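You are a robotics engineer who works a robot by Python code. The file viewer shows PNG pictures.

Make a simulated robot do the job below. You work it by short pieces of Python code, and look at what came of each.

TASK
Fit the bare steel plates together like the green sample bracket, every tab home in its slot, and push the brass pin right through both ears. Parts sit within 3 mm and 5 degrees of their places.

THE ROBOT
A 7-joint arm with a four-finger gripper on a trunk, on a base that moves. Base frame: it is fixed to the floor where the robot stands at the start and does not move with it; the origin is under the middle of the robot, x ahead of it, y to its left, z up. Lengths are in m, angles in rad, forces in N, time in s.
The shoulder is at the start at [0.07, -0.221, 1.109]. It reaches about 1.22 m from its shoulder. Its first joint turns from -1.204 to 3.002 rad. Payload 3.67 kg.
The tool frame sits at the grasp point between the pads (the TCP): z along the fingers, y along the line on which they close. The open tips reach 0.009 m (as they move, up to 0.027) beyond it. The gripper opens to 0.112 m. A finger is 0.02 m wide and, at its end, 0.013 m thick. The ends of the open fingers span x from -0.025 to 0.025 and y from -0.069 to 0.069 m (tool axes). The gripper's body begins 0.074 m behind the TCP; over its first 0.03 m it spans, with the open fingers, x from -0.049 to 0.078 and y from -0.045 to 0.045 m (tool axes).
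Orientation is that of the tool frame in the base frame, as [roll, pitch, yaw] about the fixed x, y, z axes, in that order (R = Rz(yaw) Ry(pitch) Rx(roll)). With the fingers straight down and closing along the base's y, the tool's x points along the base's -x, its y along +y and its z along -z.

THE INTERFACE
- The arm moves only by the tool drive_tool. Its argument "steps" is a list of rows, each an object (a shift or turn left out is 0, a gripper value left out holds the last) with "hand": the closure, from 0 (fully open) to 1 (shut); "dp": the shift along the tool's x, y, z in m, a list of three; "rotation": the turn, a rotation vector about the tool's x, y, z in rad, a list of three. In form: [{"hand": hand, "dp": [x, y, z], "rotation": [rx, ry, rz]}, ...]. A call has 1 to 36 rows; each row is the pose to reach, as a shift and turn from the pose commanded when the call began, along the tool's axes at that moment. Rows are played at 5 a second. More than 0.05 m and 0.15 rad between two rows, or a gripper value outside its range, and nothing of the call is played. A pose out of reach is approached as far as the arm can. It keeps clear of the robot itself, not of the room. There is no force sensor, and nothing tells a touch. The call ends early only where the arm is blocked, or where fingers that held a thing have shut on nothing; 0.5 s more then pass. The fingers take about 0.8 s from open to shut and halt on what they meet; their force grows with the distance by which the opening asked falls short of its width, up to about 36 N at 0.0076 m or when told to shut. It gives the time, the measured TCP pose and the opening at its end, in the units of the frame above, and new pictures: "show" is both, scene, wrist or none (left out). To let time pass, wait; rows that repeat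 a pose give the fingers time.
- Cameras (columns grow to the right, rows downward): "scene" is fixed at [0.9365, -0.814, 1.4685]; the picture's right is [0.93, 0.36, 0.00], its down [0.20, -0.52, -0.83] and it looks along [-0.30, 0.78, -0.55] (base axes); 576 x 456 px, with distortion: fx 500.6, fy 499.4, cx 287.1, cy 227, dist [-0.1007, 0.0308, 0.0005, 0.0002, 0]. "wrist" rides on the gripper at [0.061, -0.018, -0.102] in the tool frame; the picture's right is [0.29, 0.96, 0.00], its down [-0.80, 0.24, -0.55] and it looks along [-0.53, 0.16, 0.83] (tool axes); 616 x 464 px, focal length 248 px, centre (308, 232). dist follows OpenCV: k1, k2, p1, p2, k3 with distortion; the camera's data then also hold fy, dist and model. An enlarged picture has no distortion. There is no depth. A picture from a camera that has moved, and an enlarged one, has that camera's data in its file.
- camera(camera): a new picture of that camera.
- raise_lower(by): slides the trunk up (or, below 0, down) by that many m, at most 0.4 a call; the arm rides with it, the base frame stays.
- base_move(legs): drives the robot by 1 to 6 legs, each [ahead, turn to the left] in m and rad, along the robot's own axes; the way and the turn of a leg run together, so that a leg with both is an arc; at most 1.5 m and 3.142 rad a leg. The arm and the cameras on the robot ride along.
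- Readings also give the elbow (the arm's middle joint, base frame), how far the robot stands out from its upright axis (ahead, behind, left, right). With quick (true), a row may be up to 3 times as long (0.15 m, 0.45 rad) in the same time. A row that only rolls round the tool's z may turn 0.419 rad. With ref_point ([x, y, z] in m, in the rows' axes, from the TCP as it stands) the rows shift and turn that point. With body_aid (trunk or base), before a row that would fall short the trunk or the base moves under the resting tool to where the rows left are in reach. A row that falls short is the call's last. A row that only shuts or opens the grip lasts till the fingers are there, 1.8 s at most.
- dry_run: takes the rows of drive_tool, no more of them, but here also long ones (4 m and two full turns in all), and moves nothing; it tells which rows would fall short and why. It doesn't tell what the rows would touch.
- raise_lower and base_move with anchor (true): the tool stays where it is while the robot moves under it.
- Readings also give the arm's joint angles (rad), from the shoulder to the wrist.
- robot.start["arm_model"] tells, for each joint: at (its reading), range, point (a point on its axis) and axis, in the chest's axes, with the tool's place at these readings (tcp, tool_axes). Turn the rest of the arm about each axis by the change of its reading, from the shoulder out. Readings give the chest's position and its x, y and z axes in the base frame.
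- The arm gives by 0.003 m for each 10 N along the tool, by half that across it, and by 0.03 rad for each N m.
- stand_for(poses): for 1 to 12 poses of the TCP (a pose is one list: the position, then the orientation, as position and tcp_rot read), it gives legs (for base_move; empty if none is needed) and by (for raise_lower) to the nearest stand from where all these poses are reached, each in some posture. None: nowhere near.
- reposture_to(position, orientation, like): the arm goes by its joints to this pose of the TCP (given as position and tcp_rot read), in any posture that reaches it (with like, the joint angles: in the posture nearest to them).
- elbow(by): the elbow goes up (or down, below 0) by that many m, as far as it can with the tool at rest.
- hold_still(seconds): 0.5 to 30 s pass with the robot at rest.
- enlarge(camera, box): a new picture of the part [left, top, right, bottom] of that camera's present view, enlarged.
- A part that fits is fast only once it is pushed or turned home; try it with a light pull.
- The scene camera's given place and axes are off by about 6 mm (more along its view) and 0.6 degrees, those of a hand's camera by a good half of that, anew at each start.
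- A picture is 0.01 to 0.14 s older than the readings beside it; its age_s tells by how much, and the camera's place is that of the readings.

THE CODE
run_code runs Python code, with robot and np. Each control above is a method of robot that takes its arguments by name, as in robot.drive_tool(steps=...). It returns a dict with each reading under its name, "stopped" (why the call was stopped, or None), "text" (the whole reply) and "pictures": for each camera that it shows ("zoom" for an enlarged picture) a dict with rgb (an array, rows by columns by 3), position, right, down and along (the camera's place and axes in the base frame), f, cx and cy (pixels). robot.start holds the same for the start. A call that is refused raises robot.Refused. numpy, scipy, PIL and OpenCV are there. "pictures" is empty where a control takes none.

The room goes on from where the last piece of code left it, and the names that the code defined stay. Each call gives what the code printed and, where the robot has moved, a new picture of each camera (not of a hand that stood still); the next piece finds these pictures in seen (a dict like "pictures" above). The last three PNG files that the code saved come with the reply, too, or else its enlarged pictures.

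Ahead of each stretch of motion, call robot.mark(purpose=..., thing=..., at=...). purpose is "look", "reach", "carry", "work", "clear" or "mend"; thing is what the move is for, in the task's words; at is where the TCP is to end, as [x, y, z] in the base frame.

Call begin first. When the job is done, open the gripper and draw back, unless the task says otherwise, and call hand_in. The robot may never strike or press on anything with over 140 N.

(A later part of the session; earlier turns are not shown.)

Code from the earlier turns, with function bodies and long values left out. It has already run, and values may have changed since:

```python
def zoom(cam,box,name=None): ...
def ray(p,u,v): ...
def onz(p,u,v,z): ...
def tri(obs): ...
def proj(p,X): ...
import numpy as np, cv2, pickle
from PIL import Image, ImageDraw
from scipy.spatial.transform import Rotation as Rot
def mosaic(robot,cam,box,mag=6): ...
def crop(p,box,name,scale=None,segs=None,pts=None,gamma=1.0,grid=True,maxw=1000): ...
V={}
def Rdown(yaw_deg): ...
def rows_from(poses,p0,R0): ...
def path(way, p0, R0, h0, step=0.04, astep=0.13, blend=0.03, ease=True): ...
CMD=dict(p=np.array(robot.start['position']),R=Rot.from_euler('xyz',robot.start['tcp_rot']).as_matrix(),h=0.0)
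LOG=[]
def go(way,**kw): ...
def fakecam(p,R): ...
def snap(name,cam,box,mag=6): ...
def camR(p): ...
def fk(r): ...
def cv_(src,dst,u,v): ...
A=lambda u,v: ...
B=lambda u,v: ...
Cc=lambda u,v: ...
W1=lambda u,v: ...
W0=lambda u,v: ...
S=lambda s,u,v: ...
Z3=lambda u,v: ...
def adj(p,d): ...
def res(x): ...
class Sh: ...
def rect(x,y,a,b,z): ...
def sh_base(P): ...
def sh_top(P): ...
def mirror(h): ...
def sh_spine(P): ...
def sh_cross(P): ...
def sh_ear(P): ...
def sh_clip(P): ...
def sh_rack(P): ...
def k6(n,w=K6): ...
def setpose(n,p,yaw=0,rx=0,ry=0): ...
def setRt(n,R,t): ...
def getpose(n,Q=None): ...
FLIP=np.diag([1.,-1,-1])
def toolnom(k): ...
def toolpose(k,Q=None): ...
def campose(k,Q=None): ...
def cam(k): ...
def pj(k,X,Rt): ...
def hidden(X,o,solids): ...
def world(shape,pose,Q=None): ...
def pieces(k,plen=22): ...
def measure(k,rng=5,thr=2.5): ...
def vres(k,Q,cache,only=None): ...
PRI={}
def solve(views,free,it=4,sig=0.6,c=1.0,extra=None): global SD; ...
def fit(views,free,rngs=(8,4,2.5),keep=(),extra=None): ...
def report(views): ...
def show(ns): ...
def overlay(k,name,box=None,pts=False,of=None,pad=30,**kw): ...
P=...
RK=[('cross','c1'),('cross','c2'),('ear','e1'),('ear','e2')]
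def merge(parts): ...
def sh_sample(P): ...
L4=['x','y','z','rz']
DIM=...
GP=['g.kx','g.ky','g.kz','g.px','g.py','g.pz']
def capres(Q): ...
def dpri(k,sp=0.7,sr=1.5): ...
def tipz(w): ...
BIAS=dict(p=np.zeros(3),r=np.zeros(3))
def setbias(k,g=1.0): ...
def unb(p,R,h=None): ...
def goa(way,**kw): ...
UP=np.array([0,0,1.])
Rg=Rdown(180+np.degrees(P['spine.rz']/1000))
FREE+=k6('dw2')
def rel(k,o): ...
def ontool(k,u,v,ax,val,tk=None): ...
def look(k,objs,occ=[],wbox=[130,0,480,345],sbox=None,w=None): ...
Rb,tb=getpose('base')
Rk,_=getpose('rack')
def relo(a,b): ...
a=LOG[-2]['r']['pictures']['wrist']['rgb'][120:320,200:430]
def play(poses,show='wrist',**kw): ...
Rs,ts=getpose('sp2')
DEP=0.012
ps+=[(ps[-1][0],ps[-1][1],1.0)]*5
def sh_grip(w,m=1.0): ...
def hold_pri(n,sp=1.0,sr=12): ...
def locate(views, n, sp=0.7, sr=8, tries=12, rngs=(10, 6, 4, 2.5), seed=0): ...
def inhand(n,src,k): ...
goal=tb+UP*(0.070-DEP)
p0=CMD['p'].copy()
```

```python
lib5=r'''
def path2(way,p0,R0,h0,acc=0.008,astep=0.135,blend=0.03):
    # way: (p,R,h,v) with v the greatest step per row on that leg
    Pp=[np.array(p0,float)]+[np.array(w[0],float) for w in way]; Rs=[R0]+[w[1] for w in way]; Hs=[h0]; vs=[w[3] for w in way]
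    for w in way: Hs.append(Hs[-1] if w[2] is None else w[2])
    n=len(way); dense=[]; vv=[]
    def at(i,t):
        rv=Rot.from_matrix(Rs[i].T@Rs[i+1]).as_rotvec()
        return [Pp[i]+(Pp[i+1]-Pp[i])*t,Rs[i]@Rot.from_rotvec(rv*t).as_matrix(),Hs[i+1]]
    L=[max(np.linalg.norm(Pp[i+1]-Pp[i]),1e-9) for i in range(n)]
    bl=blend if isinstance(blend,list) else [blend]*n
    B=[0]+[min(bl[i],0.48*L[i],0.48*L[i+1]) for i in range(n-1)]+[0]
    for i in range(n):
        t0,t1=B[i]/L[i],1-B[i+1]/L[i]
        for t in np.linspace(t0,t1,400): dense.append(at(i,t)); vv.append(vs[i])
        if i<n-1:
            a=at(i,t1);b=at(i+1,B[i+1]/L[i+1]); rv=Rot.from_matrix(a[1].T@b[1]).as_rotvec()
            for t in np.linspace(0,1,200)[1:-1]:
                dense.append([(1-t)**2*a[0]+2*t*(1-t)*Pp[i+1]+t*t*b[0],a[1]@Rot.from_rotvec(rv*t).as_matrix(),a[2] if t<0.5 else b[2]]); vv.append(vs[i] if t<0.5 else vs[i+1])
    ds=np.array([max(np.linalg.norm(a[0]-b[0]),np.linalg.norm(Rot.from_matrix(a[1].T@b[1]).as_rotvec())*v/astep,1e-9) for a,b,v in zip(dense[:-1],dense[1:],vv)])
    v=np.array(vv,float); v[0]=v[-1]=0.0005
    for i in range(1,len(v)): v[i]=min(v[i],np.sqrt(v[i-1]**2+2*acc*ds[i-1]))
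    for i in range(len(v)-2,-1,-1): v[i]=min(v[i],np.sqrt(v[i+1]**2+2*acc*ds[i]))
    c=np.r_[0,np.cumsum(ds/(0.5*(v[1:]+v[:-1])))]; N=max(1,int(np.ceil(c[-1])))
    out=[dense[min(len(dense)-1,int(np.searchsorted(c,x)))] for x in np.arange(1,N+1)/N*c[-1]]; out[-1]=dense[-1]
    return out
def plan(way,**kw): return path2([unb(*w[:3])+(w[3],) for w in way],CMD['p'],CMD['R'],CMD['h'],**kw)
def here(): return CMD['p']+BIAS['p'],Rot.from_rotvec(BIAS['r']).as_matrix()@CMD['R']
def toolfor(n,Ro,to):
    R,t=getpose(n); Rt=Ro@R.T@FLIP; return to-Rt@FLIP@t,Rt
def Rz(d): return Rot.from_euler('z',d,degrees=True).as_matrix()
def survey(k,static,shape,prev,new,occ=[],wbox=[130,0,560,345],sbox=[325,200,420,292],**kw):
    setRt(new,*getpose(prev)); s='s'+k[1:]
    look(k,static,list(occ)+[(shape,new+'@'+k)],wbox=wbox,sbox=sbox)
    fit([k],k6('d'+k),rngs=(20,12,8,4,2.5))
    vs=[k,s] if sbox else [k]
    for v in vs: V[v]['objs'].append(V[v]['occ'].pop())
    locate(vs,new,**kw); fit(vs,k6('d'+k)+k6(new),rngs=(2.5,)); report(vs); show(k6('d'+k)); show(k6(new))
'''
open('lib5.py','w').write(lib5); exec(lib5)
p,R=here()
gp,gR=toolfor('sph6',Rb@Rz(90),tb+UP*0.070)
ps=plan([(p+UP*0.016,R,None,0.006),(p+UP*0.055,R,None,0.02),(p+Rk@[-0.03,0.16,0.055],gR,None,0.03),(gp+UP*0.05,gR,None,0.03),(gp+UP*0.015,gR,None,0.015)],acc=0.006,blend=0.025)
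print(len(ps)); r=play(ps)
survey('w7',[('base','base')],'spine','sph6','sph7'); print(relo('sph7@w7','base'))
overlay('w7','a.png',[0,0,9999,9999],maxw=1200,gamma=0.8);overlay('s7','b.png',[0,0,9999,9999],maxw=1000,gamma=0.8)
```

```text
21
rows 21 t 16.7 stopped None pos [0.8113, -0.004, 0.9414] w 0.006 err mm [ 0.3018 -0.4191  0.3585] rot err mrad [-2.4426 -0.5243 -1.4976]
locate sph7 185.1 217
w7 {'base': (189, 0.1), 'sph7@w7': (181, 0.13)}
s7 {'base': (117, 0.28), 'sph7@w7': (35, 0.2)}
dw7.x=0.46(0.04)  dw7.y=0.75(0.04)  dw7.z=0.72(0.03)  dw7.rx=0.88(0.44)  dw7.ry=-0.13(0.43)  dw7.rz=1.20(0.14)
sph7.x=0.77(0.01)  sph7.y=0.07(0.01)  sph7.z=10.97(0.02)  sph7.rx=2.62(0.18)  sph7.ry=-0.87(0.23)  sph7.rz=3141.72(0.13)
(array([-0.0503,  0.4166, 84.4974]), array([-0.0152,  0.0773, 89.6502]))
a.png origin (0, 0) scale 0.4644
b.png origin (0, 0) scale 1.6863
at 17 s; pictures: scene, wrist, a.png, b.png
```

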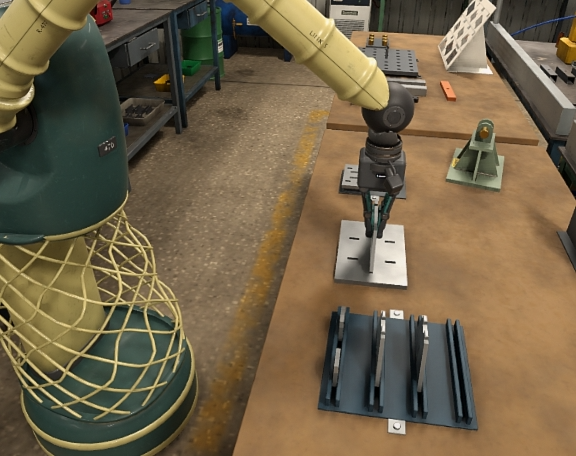

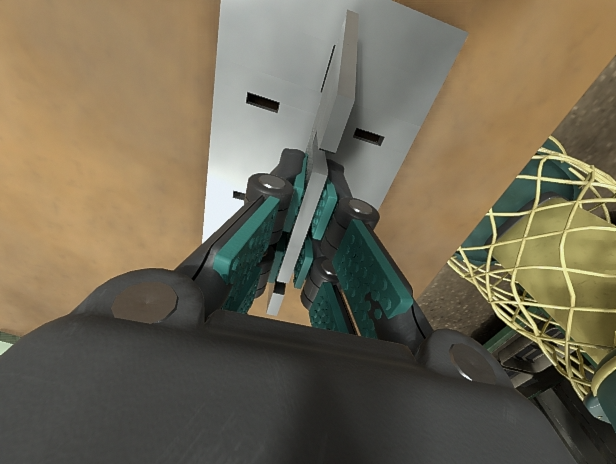

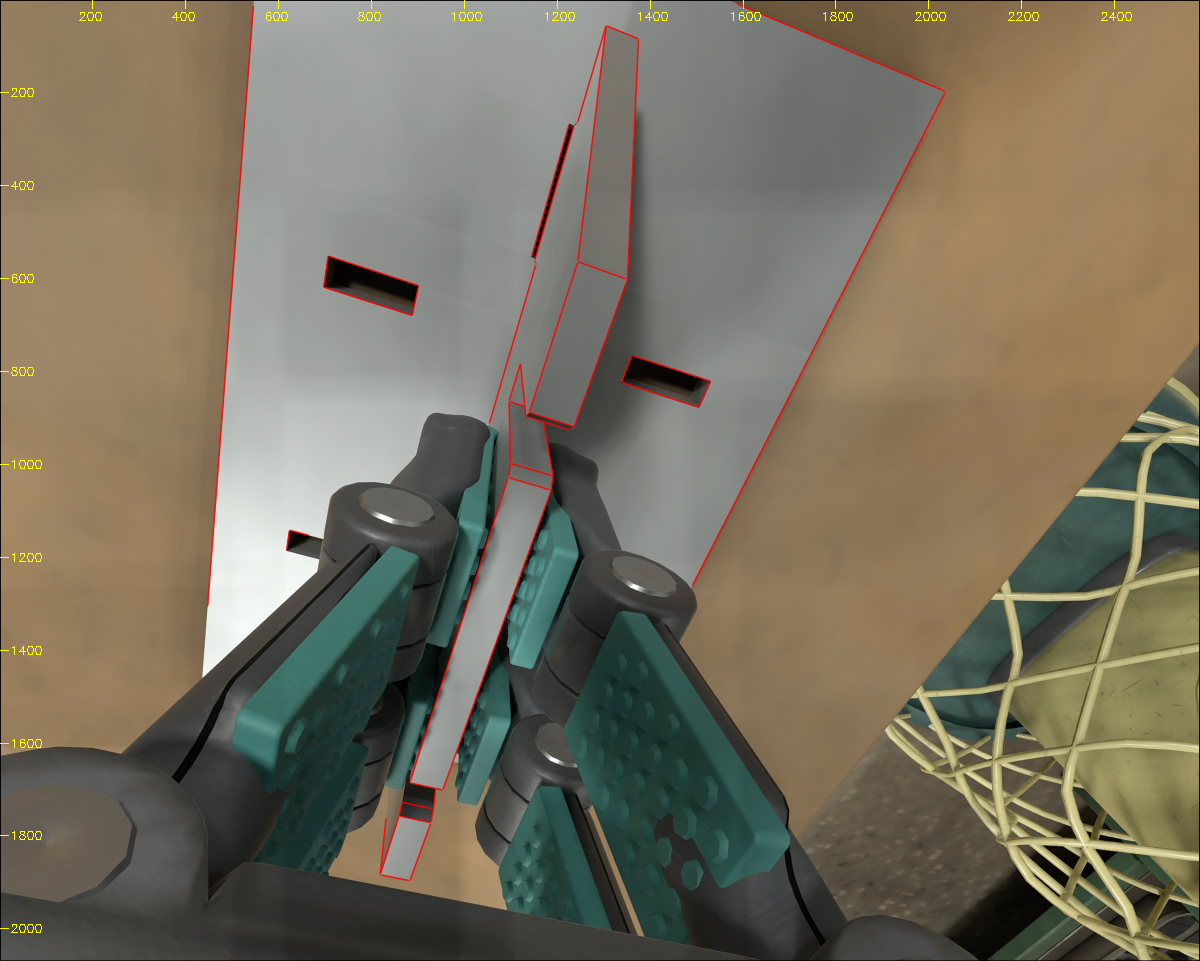

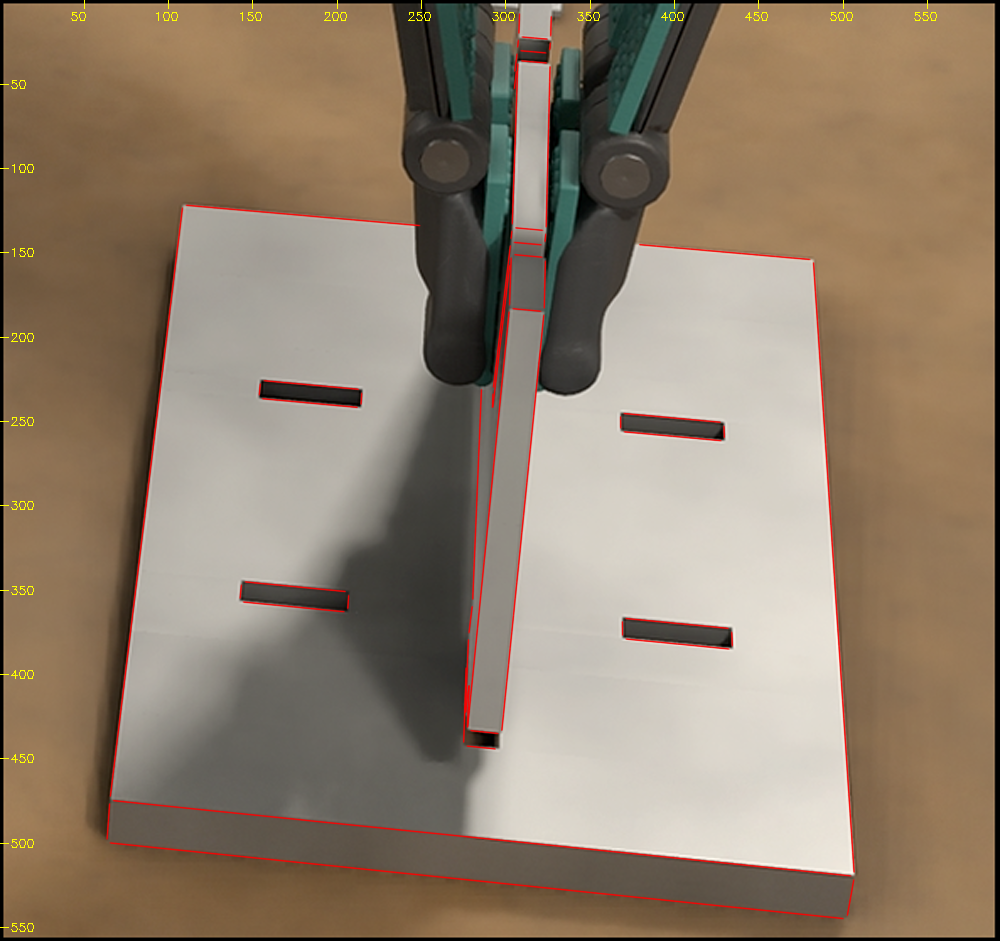

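```python
setbias('w7')
gp,gR=toolfor('sph7',Rb@Rz(90),tb+UP*0.070)
r=play([unb(gp+UP*z,gR) for z in (0.0125,0.0105,0.0085,0.0065,0.004,0.0015,-0.001)])
survey('w8',[('base','base')],'spine','sph7','sph8'); print(relo('sph8@w8','base'))
R,t=toolpose('w8');print((t-V['w8']['cp']-BIAS['p'])*1000)
overlay('s8','b.png',[0,0,9999,9999],maxw=800,gamma=0.8)
```

```text
bias w7 [-0.4869  0.4681 -0.0581] [-1.4229 -1.6287 -4.2725]
rows 7 t 18.3 stopped None pos [0.8114, -0.0039, 0.9266] w 0.006 err mm [0.2779 0.0658 1.0549] rot err mrad [-1.5518 -1.6328 -2.6016]
locate sph8 158.5 190
w8 {'base': (196, 0.08), 'sph8@w8': (149, 0.12)}
s8 {'base': (114, 0.29), 'sph8@w8': (31, 0.26)}
dw8.x=-0.07(0.04)  dw8.y=0.31(0.03)  dw8.z=-0.45(0.02)  dw8.rx=0.21(0.36)  dw8.ry=0.29(0.44)  dw8.rz=2.44(0.13)
sph8.x=0.78(0.01)  sph8.y=0.13(0.01)  sph8.z=10.97(0.03)  sph8.rx=4.58(0.26)  sph8.ry=-1.15(0.27)  sph8.rz=-3141.62(0.14)
(array([-0.2658, -0.1141, 70.1512]), array([-0.0145,  0.0273, 90.0694]))
[-0.2767 -0.1733  1.1562]
b.png origin (0, 0) scale 1.3491
at 18 s; pictures: scene, wrist, b.png
```

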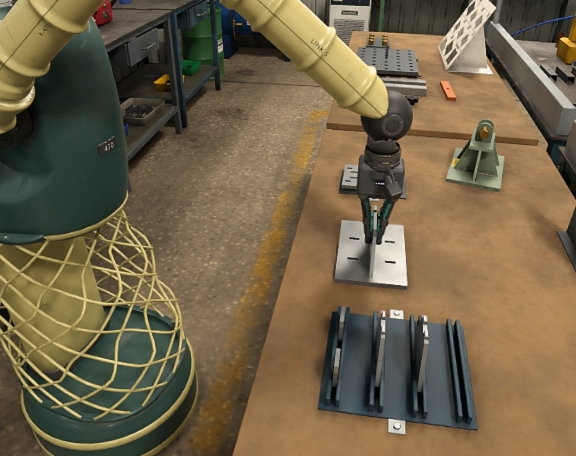

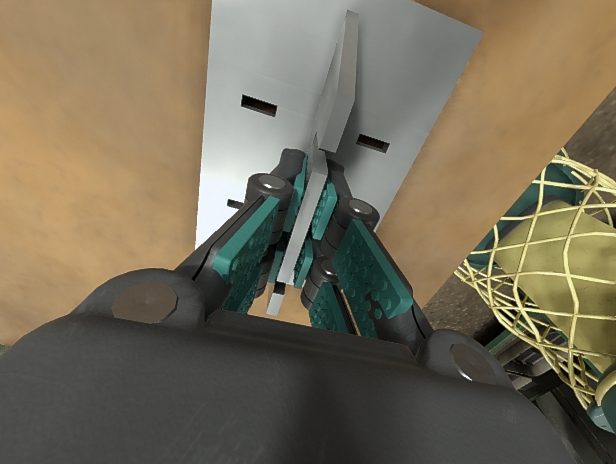

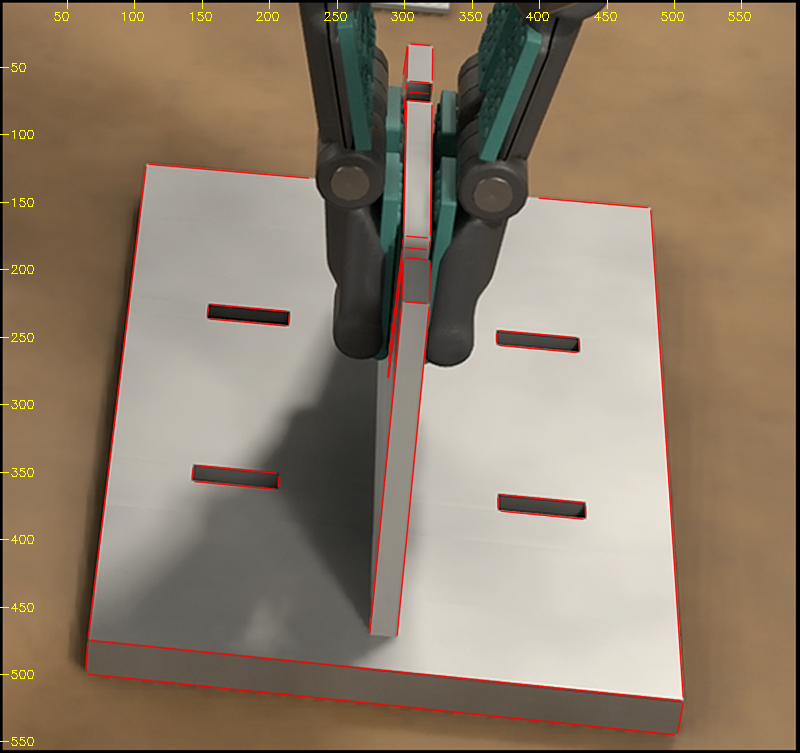

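```python
robot.mark(purpose='work',thing='steel spine plate',at=gp.tolist())
r=play([unb(gp+UP*z,gR) for z in (-0.004,-0.006,-0.006,-0.002,0.002)])
survey('w9',[('base','base')],'spine','sph8','sph9',tries=20); print(relo('sph9@w9','base'))
R,t=toolpose('w9');print((t-V['w9']['cp']-BIAS['p'])*1000)
overlay('s9','b.png',[0,0,9999,9999],maxw=800,gamma=0.8)
```

```text
rows 5 t 19.7 stopped None pos [0.8114, -0.0027, 0.9285] w 0.006 err mm [ 0.2779  1.2658 -0.0451] rot err mrad [-3.7147 -1.0694 -1.6014]
locate sph9 175.3 195
w9 {'base': (180, 0.07), 'sph9@w9': (158, 0.13)}
s9 {'base': (115, 0.3), 'sph9@w9': (36, 0.06)}
dw9.x=0.17(0.04)  dw9.y=0.12(0.03)  dw9.z=-0.11(0.02)  dw9.rx=1.63(0.39)  dw9.ry=-0.32(0.47)  dw9.rz=1.45(0.13)
sph9.x=0.80(0.01)  sph9.y=0.14(0.01)  sph9.z=10.99(0.03)  sph9.rx=4.87(0.22)  sph9.ry=-1.75(0.27)  sph9.rz=3141.63(0.14)
(array([ 0.3663,  0.0888, 72.1113]), array([ 0.1981, -0.0055, 90.1273]))
[0.2469 0.1611 0.0982]
b.png origin (0, 0) scale 1.3491
at 20 s; pictures: scene, wrist, b.png
```

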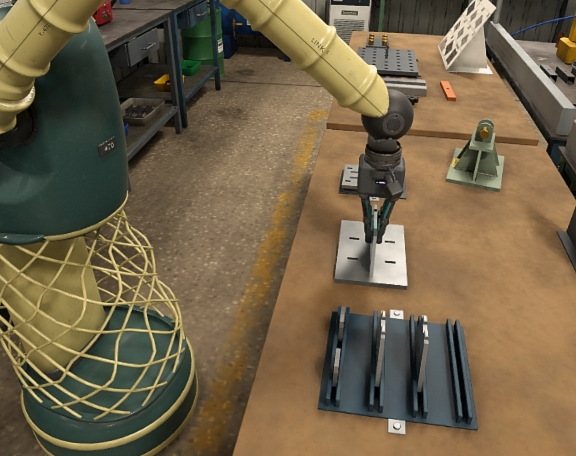

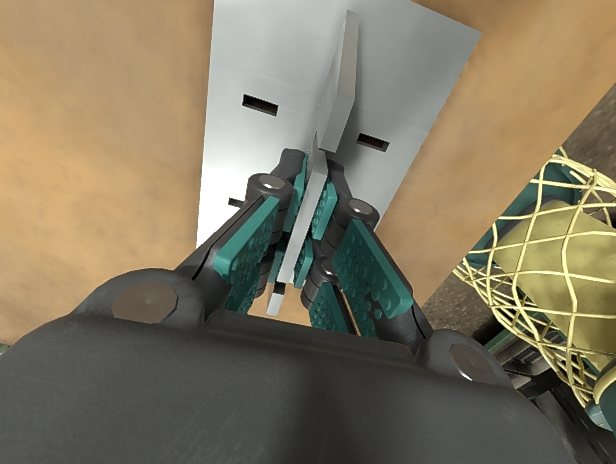

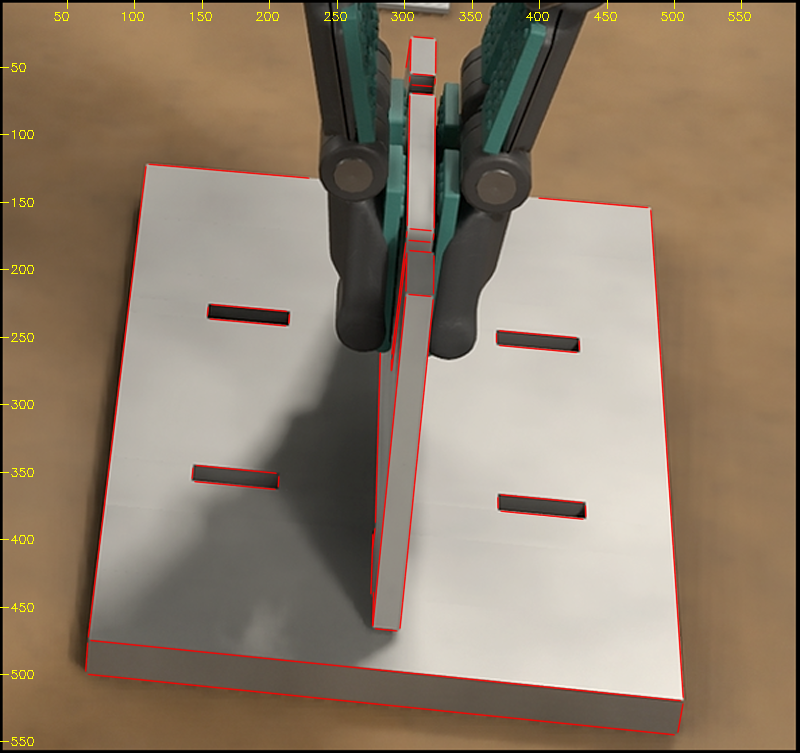

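```python
def axis_x(k,u,v,y,z):
    o,d=ray(cam(k),u,v); R,t=toolpose(k); o=R.T@(o-t)*1000; d=R.T@d
    s=((np.array([y,z])-o[1:])@d[1:])/(d[1:]@d[1:]); X=o+d*s; return round(X[0],2),round(np.hypot(X[1]-y,X[2]-z),2)
print([axis_x('w5',*u,-16.13,-21.75) for u in [(358,1240),(329,1366)]])
print([axis_x('w5',*u,15.7,-22.2) for u in [(622,1285),(581,1395),(476,1613),(447,1680)]])
CAL=['s0','w0','w1','w2','w3','w4','w5','w6','w7','w8','w9','s7']
FREE=list(dict.fromkeys(FREE+sum([k6('d'+k) for k in CAL if k[0]=='w'],[])+sum([k6(n) for n in ('sp2','sp3','sp5','sph6','sph7','sph8','sph9')],[])))
for k in ('w3','w4','w5','w6','w7','w8','w9'): dpri(k,0.7,1.5)
fit(CAL,FREE+GP,rngs=(2.5,),extra=capres,keep=['s0','w0','w1'])
show(k6('he')+k6('scene')+k6('c2')+k6('base',L4)+GP+DIM)
print([axis_x('w5',*u,*ontool('w5',783,1237,0,P['g.kx'])[1:]) for u in [(622,1285),(581,1395),(476,1613),(447,1680)]])
report(CAL)
```

```text
[(np.float64(19.46), np.float64(7.85)), (np.float64(10.39), np.float64(8.33))]
[(np.float64(20.11), np.float64(7.69)), (np.float64(11.65), np.float64(7.43)), (np.float64(-8.53), np.float64(8.41)), (np.float64(-15.54), np.float64(8.53))]
he.x=-0.17(0.44)  he.y=4.75(0.10)  he.z=1.27(0.66)  he.rx=4.62(0.49)  he.ry=-0.89(0.51)  he.rz=-1.00(0.87)  scene.x=-0.51(0.67)  scene.y=7.86(0.62)  scene.z=12.21(0.63)  scene.rx=-3.90(0.24)  scene.ry=3.02(0.77)  scene.rz=-1.40(0.55)  c2.x=941.05(0.23)  c2.y=-264.74(0.44)  c2.z=940.53(0.66)  c2.rx=0.35(0.48)  c2.ry=-0.56(0.37)  c2.rz=1759.77(0.94)  base.x=810.86(0.29)  base.y=-4.42(0.42)  base.z=867.68(0.67)  base.rz=205.09(0.91)  g.kx=26.91(0.46)  g.ky=69.16(0.13)  g.kz=-38.24(0.67)  g.px=26.60(0.47)  g.py=28.04(0.12)  g.pz=-76.29(0.67)  bw=132.11(0.06)  bl=200.16(0.09)  bt=9.94(0.05)  sy=62.00(0.08)  sw=6.51(0.01)  sl=24.34(0.26)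  cx=36.01(0.02)  cy=34.02(0.02)  cl=20.52(0.02)  tw=56.12(0.08)  tl=112.20(0.18)  tt=8.10(0.05)  ey=15.01(0.06)  el=24.40(0.30)  ux=15.00(0.01)  ul=12.35(0.24)  H=70.14(0.07)  mouth=8.94(0.01)  lapw=6.55(0.01)  md=2.44(0.05)  sb=88.05(0.05)  sa=56.04(0.03)  lap=35.23(0.08)  t=6.07(0.00)  cb=56.08(0.04)  ca=28.02(0.02)  clap=34.78(0.03)  utw=12.04(0.01)  utab=7.00(0.01)  uch=1.22(0.01)  uchh=1.21(0.01)  er=20.02(0.02)  eh=30.05(0.07)  eb=20.03(0.04)  hr=7.21(0.01)  hz=-0.10(0.03)  clipw=22.46(0.05)
[(np.float64(20.03), np.float64(7.7)), (np.float64(11.57), np.float64(7.43)), (np.float64(-8.61), np.float64(8.39)), (np.float64(-15.63), np.float64(8.51))]
s0 {'base': (135, 0.13), 'spine': (80, 0.05), 'top': (60, 0.05), 'c1': (51, 0.05), 'c2': (62, 0.07), 'e1': (12, 0.08), 'e2': (11, 0.06), 'clip1': (11, 0.16), 'clip2': (7, 0.1), 'sample': (129, 0.09)}
w0 {'spine': (6, 0.08), 'top': (58, 0.07), 'c1': (43, 0.13), 'c2': (37, 0.1), 'e1': (34, 0.2), 'e2': (36, 0.16), 'clip1': (6, 0.78), 'sample': (237, 0.08)}
w1 {'base': (88, 0.09), 'spine': (86, 0.07), 'c1': (87, 0.06), 'c2': (80, 0.08), 'e1': (58, 0.21), 'e2': (41, 0.16), 'clip1': (18, 0.03), 'clip2': (10, 0.14)}
w2 {'base': (13, 0.1), 'spine': (212, 0.04), 'c1': (61, 0.06), 'c2': (72, 0.04), 'e2': (26, 0.13), 'clip1': (11, 0.06)}
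w3 {'c1': (177, 0.05), 'c2': (117, 0.06), 'e1': (53, 0.16), 'e2': (36, 0.07), 'clip1': (17, 0.04), 'sp3': (162, 0.08)}
w4 {'c1': (134, 0.07), 'c2': (148, 0.04), 'e1': (33, 0.11), 'e2': (60, 0.08), 'sp2': (123, 0.05)}
w5 {'c1': (183, 0.05), 'c2': (114, 0.05), 'e1': (38, 0.18), 'e2': (37, 0.07), 'sp5': (185, 0.08)}
w6 {'c1': (168, 0.05), 'c2': (114, 0.04), 'e1': (59, 0.13), 'e2': (34, 0.06), 'sph6@w6': (202, 0.08)}
w7 {'base': (189, 0.04), 'sph7@w7': (181, 0.09)}
w8 {'base': (196, 0.04), 'sph8@w8': (143, 0.09)}
w9 {'base': (180, 0.03), 'sph9@w9': (158, 0.09)}
s7 {'base': (117, 0.19), 'sph7@w7': (35, 0.07)}
at 20 s; pictures: none, as the robot has not moved
```

```python
us=[(1080+u/1.4,950+v/1.4) for u,v in [(440,390),(285,718),(215,870),(97,1118)]]
a=ontool('w2',*us[0],0,25);print(a,[ontool('w2',*u,2,a[2]) for u in us])
us=[(1080+u/1.4,950+v/1.4) for u,v in [(296,60),(188,337),(138,459),(50,685)]]
a=ontool('w2',*us[0],0,25);print(a,[ontool('w2',*u,2,a[2]) for u in us])
# open pads, +y side, seen by the scene camera
for u,v in [(117,641),(185,608),(218,593),(284,561)]: print(ontool('s1',u/1.0215,v/1.0215,1,56,'w1'))
R,t=toolpose('w1'); segs=[]
for s_ in (-1,1):
  for j in (-1,1):
    segs.append(np.array([[j*5,s_*56,10],[j*25,s_*56,10],[j*25,s_*58.3,-32],[j*5,s_*58.3,-32]])*1e-3@R.T+t)
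for k,n,b,sc in (('s1','a.png',[50,360,310,650],3.5),('w1','b.png',[1350,980,1750,1890],1.2)):
    crop(V[k],b,n,sc,segs=[(u[i],u[(i+1)%4]) for u in [proj(cam(k),q) for q in segs] for i in range(4)],gamma=0.7)
```

```text
[ 25.      18.4368 -15.9212] [array([ 25.    ,  18.4368, -15.9212]), array([  5.6926,  18.4825, -15.9212]), array([ -4.7167,  18.5997, -15.9212]), array([-24.3448,  18.6103, -15.9212])]
[25.     17.0623 28.2524] [array([25.    , 17.0623, 28.2524]), array([ 4.9327, 17.1352, 28.2524]), array([-5.027 , 17.0071, 28.2524]), array([-25.4683,  17.0777,  28.2524])]
[25.4684 56.     10.0954]
[ 5.6449 56.      9.9532]
[-4.23   56.     10.1664]
[-24.3616  56.      10.0346]
a.png origin (50, 360) scale 3.5
b.png origin (1350, 980) scale 1.2
at 20 s; pictures: a.png, b.png
```

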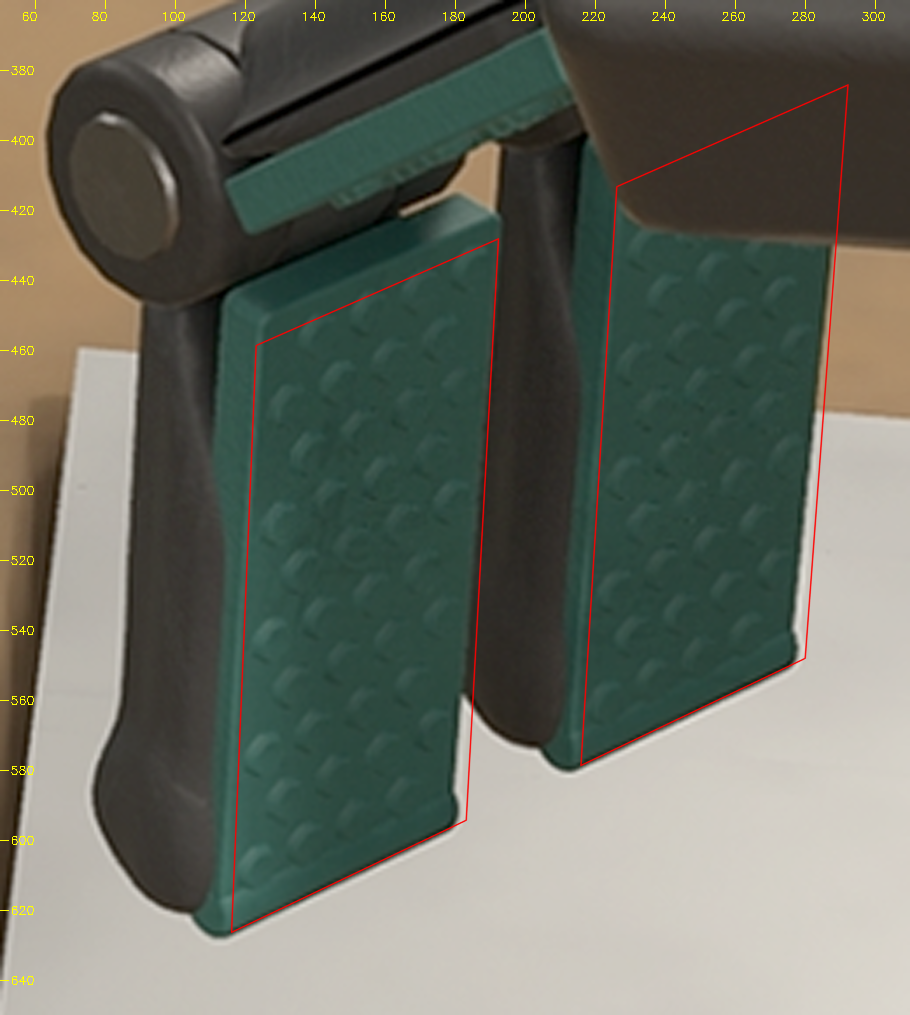

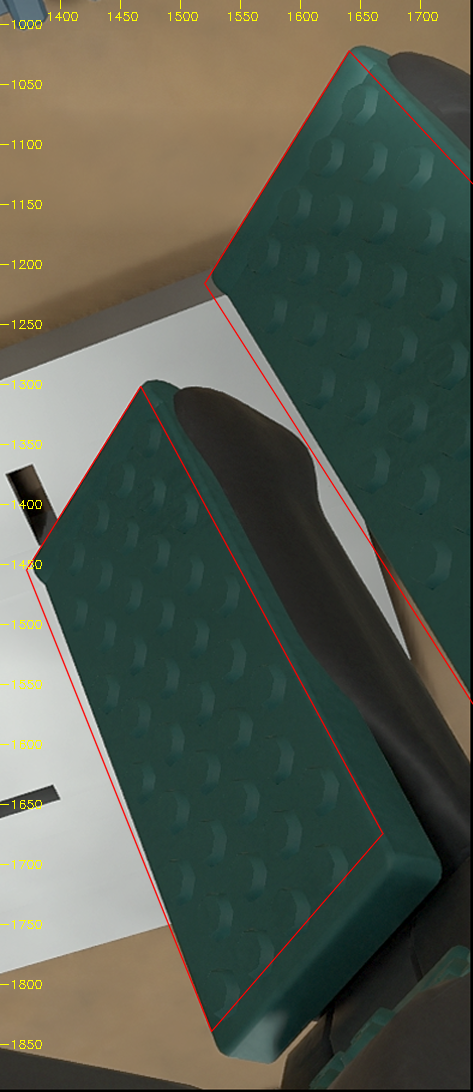

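```python
Rb,tb=getpose('base'); setbias('w7')
gp,gR=toolfor('sph8',Rb@Rz(90),tb+UP*0.0701)
r=play([unb(gp+UP*z,gR) for z in (-0.002,-0.006,-0.002)])
robot.mark(purpose='clear',thing='steel spine plate',at=(gp+UP*0.06).tolist())
r=play([unb(gp-UP*0.002,gR,0.76)],show='none')
Rc,tc=getpose('c2'); Rg=Rdown(180+np.degrees(P['c2.rz']/1000)); g=tc-Rg[:,0]*0.0004
robot.mark(purpose='reach',thing='first steel cross plate',at=g.tolist())
BIAS['p'][2]+=0.0007; BIAS['r'][2]=0
ps=plan([(gp+UP*0.075,gR,None,0.03),(g+UP*0.065,Rg,None,0.045),(g+UP*0.012,Rg,None,0.025)],acc=0.012,blend=[0.028,0.022]); r=play(ps)
look('w10',RK,[('rack','rack')],wbox=[230,0,616,345]); fit(['w10'],k6('dw10'),rngs=(20,12,8,4,2.5)); report(['w10']); print(rel('w10','c2')); setbias('w10')
snap('s10','scene',[325,200,420,292]); setRt('spb',Rb@Rz(90),tb+UP*0.0701); V['s10'].update(objs=[('base','base'),('spine','spb')])
locate(['s10'],'spb'); print(relo('spb','base')); report(['s10'])
overlay('w10','a.png',[0,0,9999,9999],maxw=900,gamma=0.8);overlay('s10','b.png',[0,0,9999,9999],maxw=900,gamma=0.8)
```

```text
bias w7 [-0.3827  0.1806  0.1574] [-2.0343 -1.628  -4.9537]
rows 3 t 20.5 stopped None pos [0.8109, -0.0047, 0.9268] w 0.006 err mm [-0.1315 -0.7497  2.0473] rot err mrad [-3.6496  0.272  -1.6625]
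rows 1 t 21.2 stopped None pos [0.8101, -0.0045, 0.9253] w 0.0268 err mm [-0.9315 -0.5497  0.5473] rot err mrad [-3.6496  0.272  -1.6625]
rows 14 t 24.5 stopped None pos [0.943, -0.2657, 0.9526] w 0.0268 err mm [ 1.6429 -1.1752  0.9235] rot err mrad [ 0.2347 -2.8162  3.816 ]
w10 {'c1': (97, 0.06), 'c2': (185, 0.08), 'e1': (85, 0.18), 'e2': (27, 0.1)}
(array([-0.68  , -0.9388, 10.9663]), array([   0.1079,    0.0138, -179.9249]))
bias w10 [ 0.7472 -0.7093 -0.177 ] [-0.9519 -2.9841  1.3081]
locate spb 44.1 48
(array([-0.1433, -0.8412, 70.4284]), array([ 0.0086,  0.0675, 90.0342]))
s10 {'base': (125, 0.23), 'spb': (47, 0.05)}
a.png origin (0, 0) scale 0.3883
b.png origin (0, 0) scale 1.5177
at 24 s; pictures: scene, wrist, a.png, b.png
```

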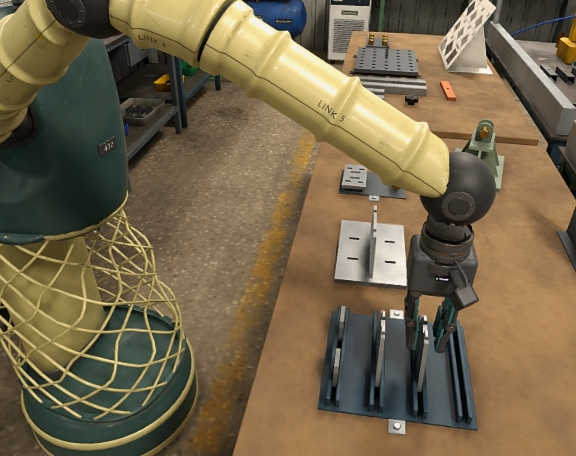

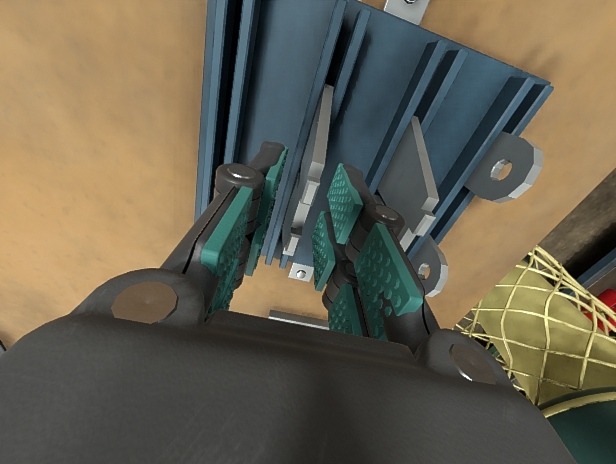

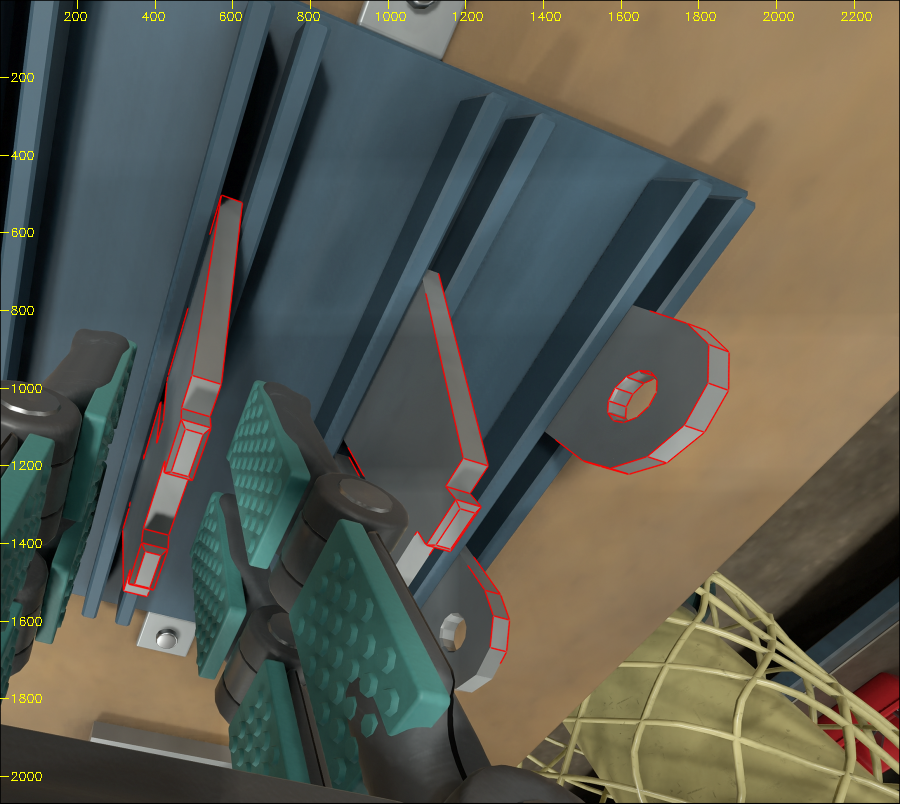

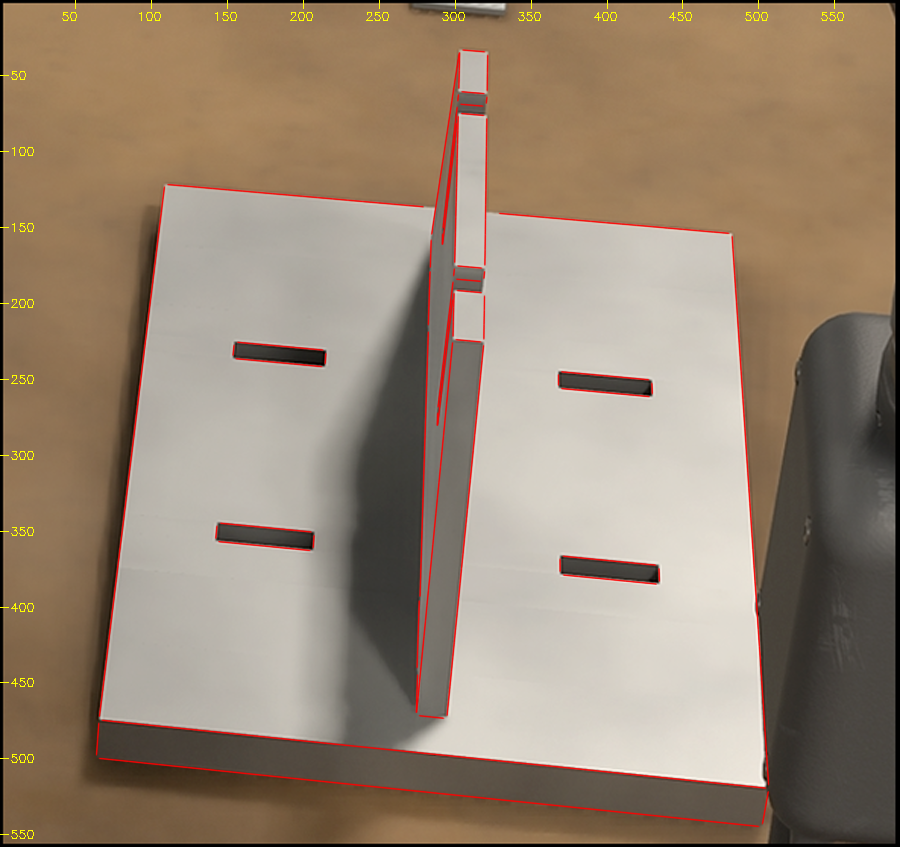

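```python
r=play([unb(g+UP*0.005,Rg),unb(g,Rg),unb(g,Rg,1.0)])
tgt=tb+Rb@[0,0.034,0.0701]
setpose('ch0',[0.0004,0,0],180)
gp,gR=toolfor('ch0',Rb,tgt)
robot.mark(purpose='carry',thing='first steel cross plate',at=gp.tolist())
p,R=here()
way=[unb(p+UP*0.028,R)+(0.006,),unb(p+UP*0.112,R)+(0.025,)]
BIAS['p']=np.array([-0.0002,0.0002,0.0002]);BIAS['r']=np.array([-0.0015,-0.0016,0.0])
way+=[unb(gp+UP*0.115,gR)+(0.03,),unb(gp+UP*0.077,gR)+(0.015,)]
ps=path2(way,CMD['p'],CMD['R'],CMD['h'],acc=0.006,blend=[0.02,0.018]); r=play(ps)
setRt('spb',Rb@Rz(90),tb+Rb@[-0.0001,-0.0002,0.0701])
ASM=[('base','base'),('spine','spb')]
survey('w11',ASM,'cross','ch0','ch11',sbox=[325,170,420,292],tries=20); print(relo('ch11@w11','base'))
overlay('w11','a.png',[0,0,9999,9999],maxw=1100,gamma=0.8);overlay('s11','b.png',[0,0,9999,9999],maxw=1000,gamma=0.8)
```

```text
rows 3 t 25.7 stopped None pos [0.9406, -0.2636, 0.9418] w 0.0058 err mm [0.3728 0.035  1.0891] rot err mrad [ 0.9056 -2.0258  5.127 ]
Traceback (most recent call last):
  File "code31", line 11, in <module>
    ps=path2(way,CMD['p'],CMD['R'],CMD['h'],acc=0.006,blend=[0.02,0.018]); r=play(ps)
IndexError: list index out of range
at 26 s; pictures: scene, wrist
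```

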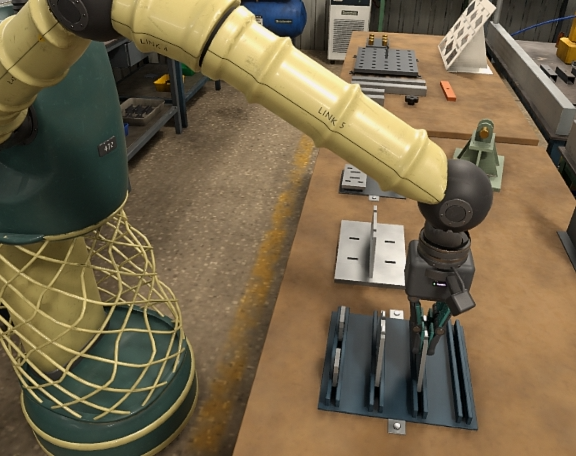

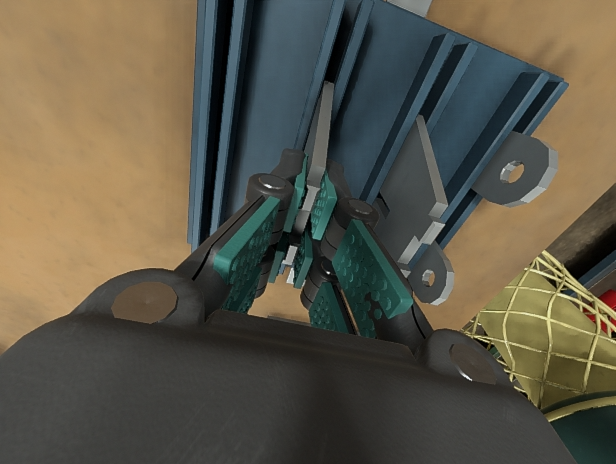

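```python
survey('w11',[('cross','c1'),('ear','e1'),('ear','e2')],'cross','ch0','ch11',occ=[('rack','rack')],wbox=[230,0,616,345],sbox=[370,320,465,400],tries=15); print(relo('ch11@w11','c2'))
assert abs(P['ch11.x']-0.4)<0.9
gp,gR=toolfor('ch11',Rb,tgt)
way=way[:2]+[unb(gp+UP*0.115,gR)+(0.03,),unb(gp+UP*0.077,gR)+(0.015,)]
ps=path2(way,CMD['p'],CMD['R'],CMD['h'],acc=0.006,blend=0.018); r=play(ps)
setRt('spb',Rb@Rz(90),tb+Rb@[-0.0001,-0.0002,0.0701])
ASM=[('base','base'),('spine','spb')]
survey('w12',ASM,'cross','ch11','ch12',sbox=[325,170,420,292],tries=15); print(relo('ch12@w12','base'))
overlay('w12','a.png',[0,0,9999,9999],maxw=1100,gamma=0.8);overlay('s12','b.png',[0,0,9999,9999],maxw=1000,gamma=0.8)
```

```text
locate ch11 135.9 148
w11 {'c1': (120, 0.06), 'e1': (98, 0.15), 'e2': (43, 0.11), 'ch11@w11': (117, 0.06)}
s11 {'c1': (41, 0.06), 'ch11@w11': (31, 0.17)}
dw11.x=-1.16(0.02)  dw11.y=0.34(0.01)  dw11.z=-0.55(0.03)  dw11.rx=1.58(0.20)  dw11.ry=-0.73(0.16)  dw11.rz=-0.45(0.13)
ch11.x=1.19(0.03)  ch11.y=-0.14(0.01)  ch11.z=-0.71(0.05)  ch11.rx=-1.60(0.26)  ch11.ry=0.61(0.46)  ch11.rz=3142.83(0.40)
(array([0.0008, 0.7153, 0.0273]), array([-0.0988, -0.0122,  0.1402]))
rows 25 t 31.2 stopped None pos [0.8056, 0.0314, 1.0151] w 0.0058 err mm [ 0.2778  2.6246 -0.1844] rot err mrad [-1.0581  1.1553  3.74  ]
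locate ch12 116.6 134
w12 {'base': (211, 0.06), 'spb': (90, 0.15), 'ch12@w12': (94, 0.15)}
s12 {'base': (125, 0.21), 'spb': (42, 0.18), 'ch12@w12': (40, 0.19)}
dw12.x=1.09(0.03)  dw12.y=1.18(0.03)  dw12.z=0.39(0.02)  dw12.rx=0.68(0.20)  dw12.ry=0.39(0.17)  dw12.rz=-0.56(0.11)
ch12.x=1.14(0.02)  ch12.y=-0.12(0.02)  ch12.z=-0.72(0.04)  ch12.rx=-3.14(0.32)  ch12.ry=0.57(0.42)  ch12.rz=-3140.49(0.57)
(array([  0.9747,  35.2403, 147.0621]), array([-0.1353,  0.0768,  0.083 ]))
a.png origin (0, 0) scale 0.4257
b.png origin (0, 0) scale 1.3514
at 31 s; pictures: scene, wrist, a.png, b.png
```

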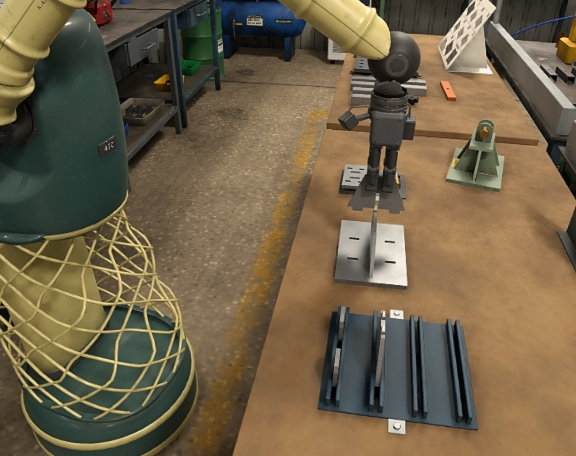

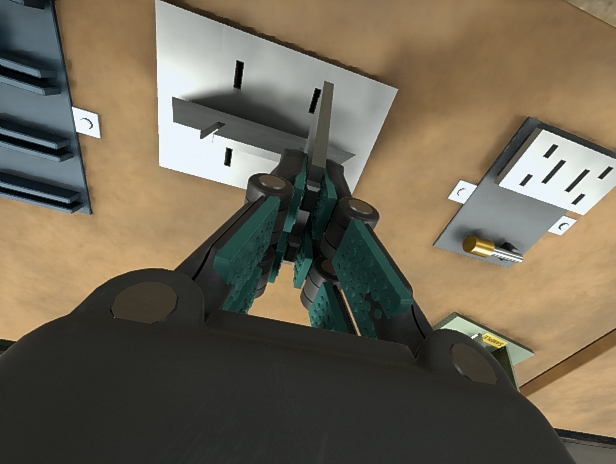

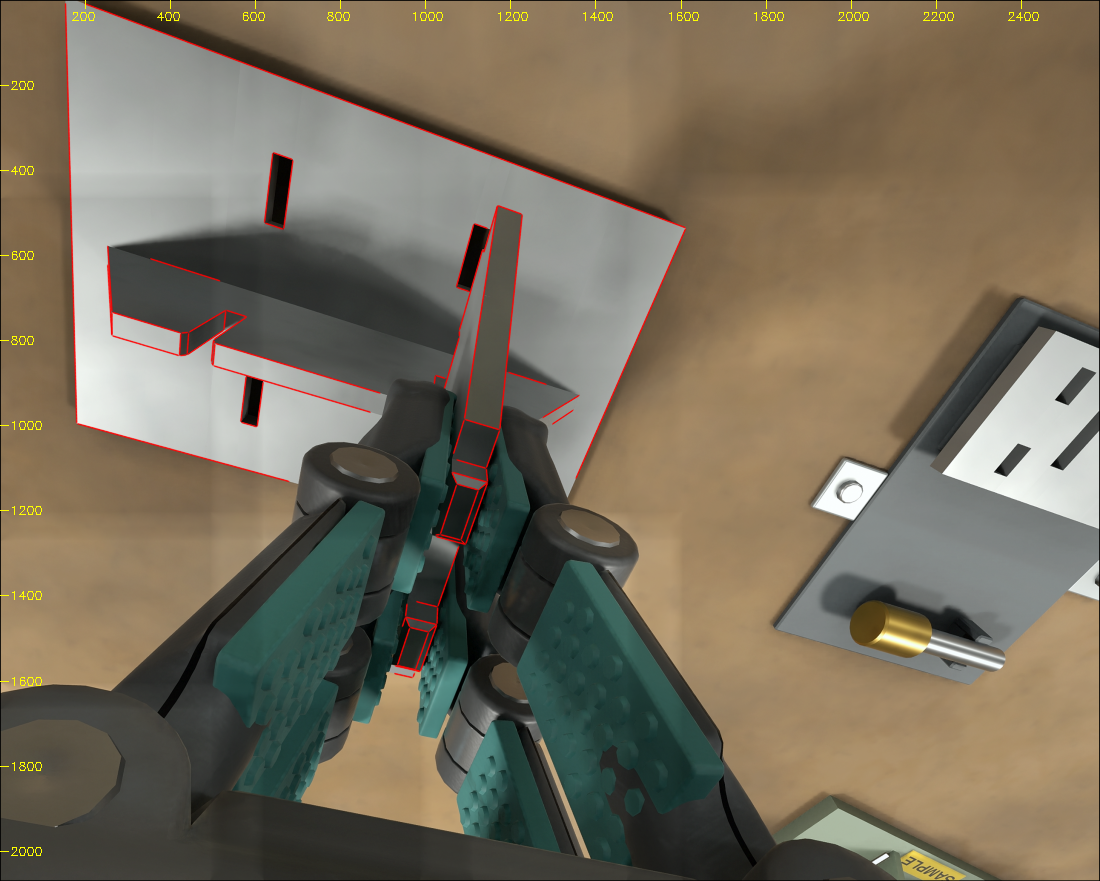

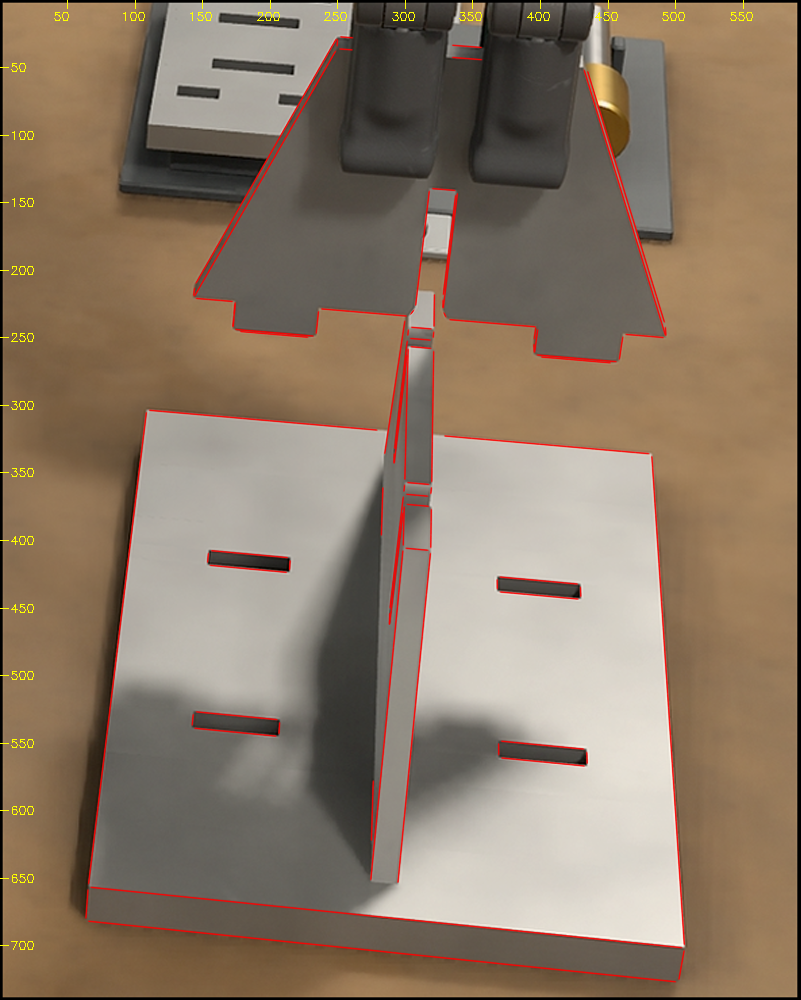

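```python
snap('t12','wrist',[425,105,616,280]); V['t12']['same']='w12'
setbias('w12')
tgt=tb+Rb@[0,0.0339,0.0701]
gp,gR=toolfor('ch12',Rb,tgt)
r=play([unb(gp+UP*z,gR) for z in (0.074,0.070,0.064,0.057,0.050,0.044,0.040)])
survey('w13',ASM,'cross','ch12','ch13',wbox=[130,0,460,345],sbox=[325,180,420,292],tries=6); print(relo('ch13@w13','base'))
```

```text
bias w12 [0.4559 1.6259 0.1774] [-2.5798 -0.4143  1.5825]
rows 7 t 32.9 stopped None pos [0.8043, 0.0269, 0.979] w 0.0058 err mm [-0.3405 -0.3612  0.6765] rot err mrad [-3.2356  0.0221  5.1916]
locate ch13 92.7 125
w13 {'base': (213, 0.6), 'spb': (97, 0.38), 'ch13@w13': (92, 0.08)}
s13 {'base': (109, 0.19), 'spb': (27, 1.06), 'ch13@w13': (29, 1.26)}
dw13.x=1.48(0.03)  dw13.y=0.55(0.02)  dw13.z=-0.38(0.02)  dw13.rx=-5.54(0.19)  dw13.ry=9.98(0.22)  dw13.rz=0.63(0.11)
ch13.x=1.12(0.02)  ch13.y=-0.12(0.02)  ch13.z=-0.78(0.05)  ch13.rx=-3.08(0.35)  ch13.ry=0.69(0.42)  ch13.rz=-3140.72(0.69)
(array([  0.368 ,  32.2487, 110.6573]), array([-0.2365,  0.7296,  0.0991]))
at 33 s; pictures: scene, wrist, 397_zoom.png, 398_zoom.png, 399_zoom.png
```

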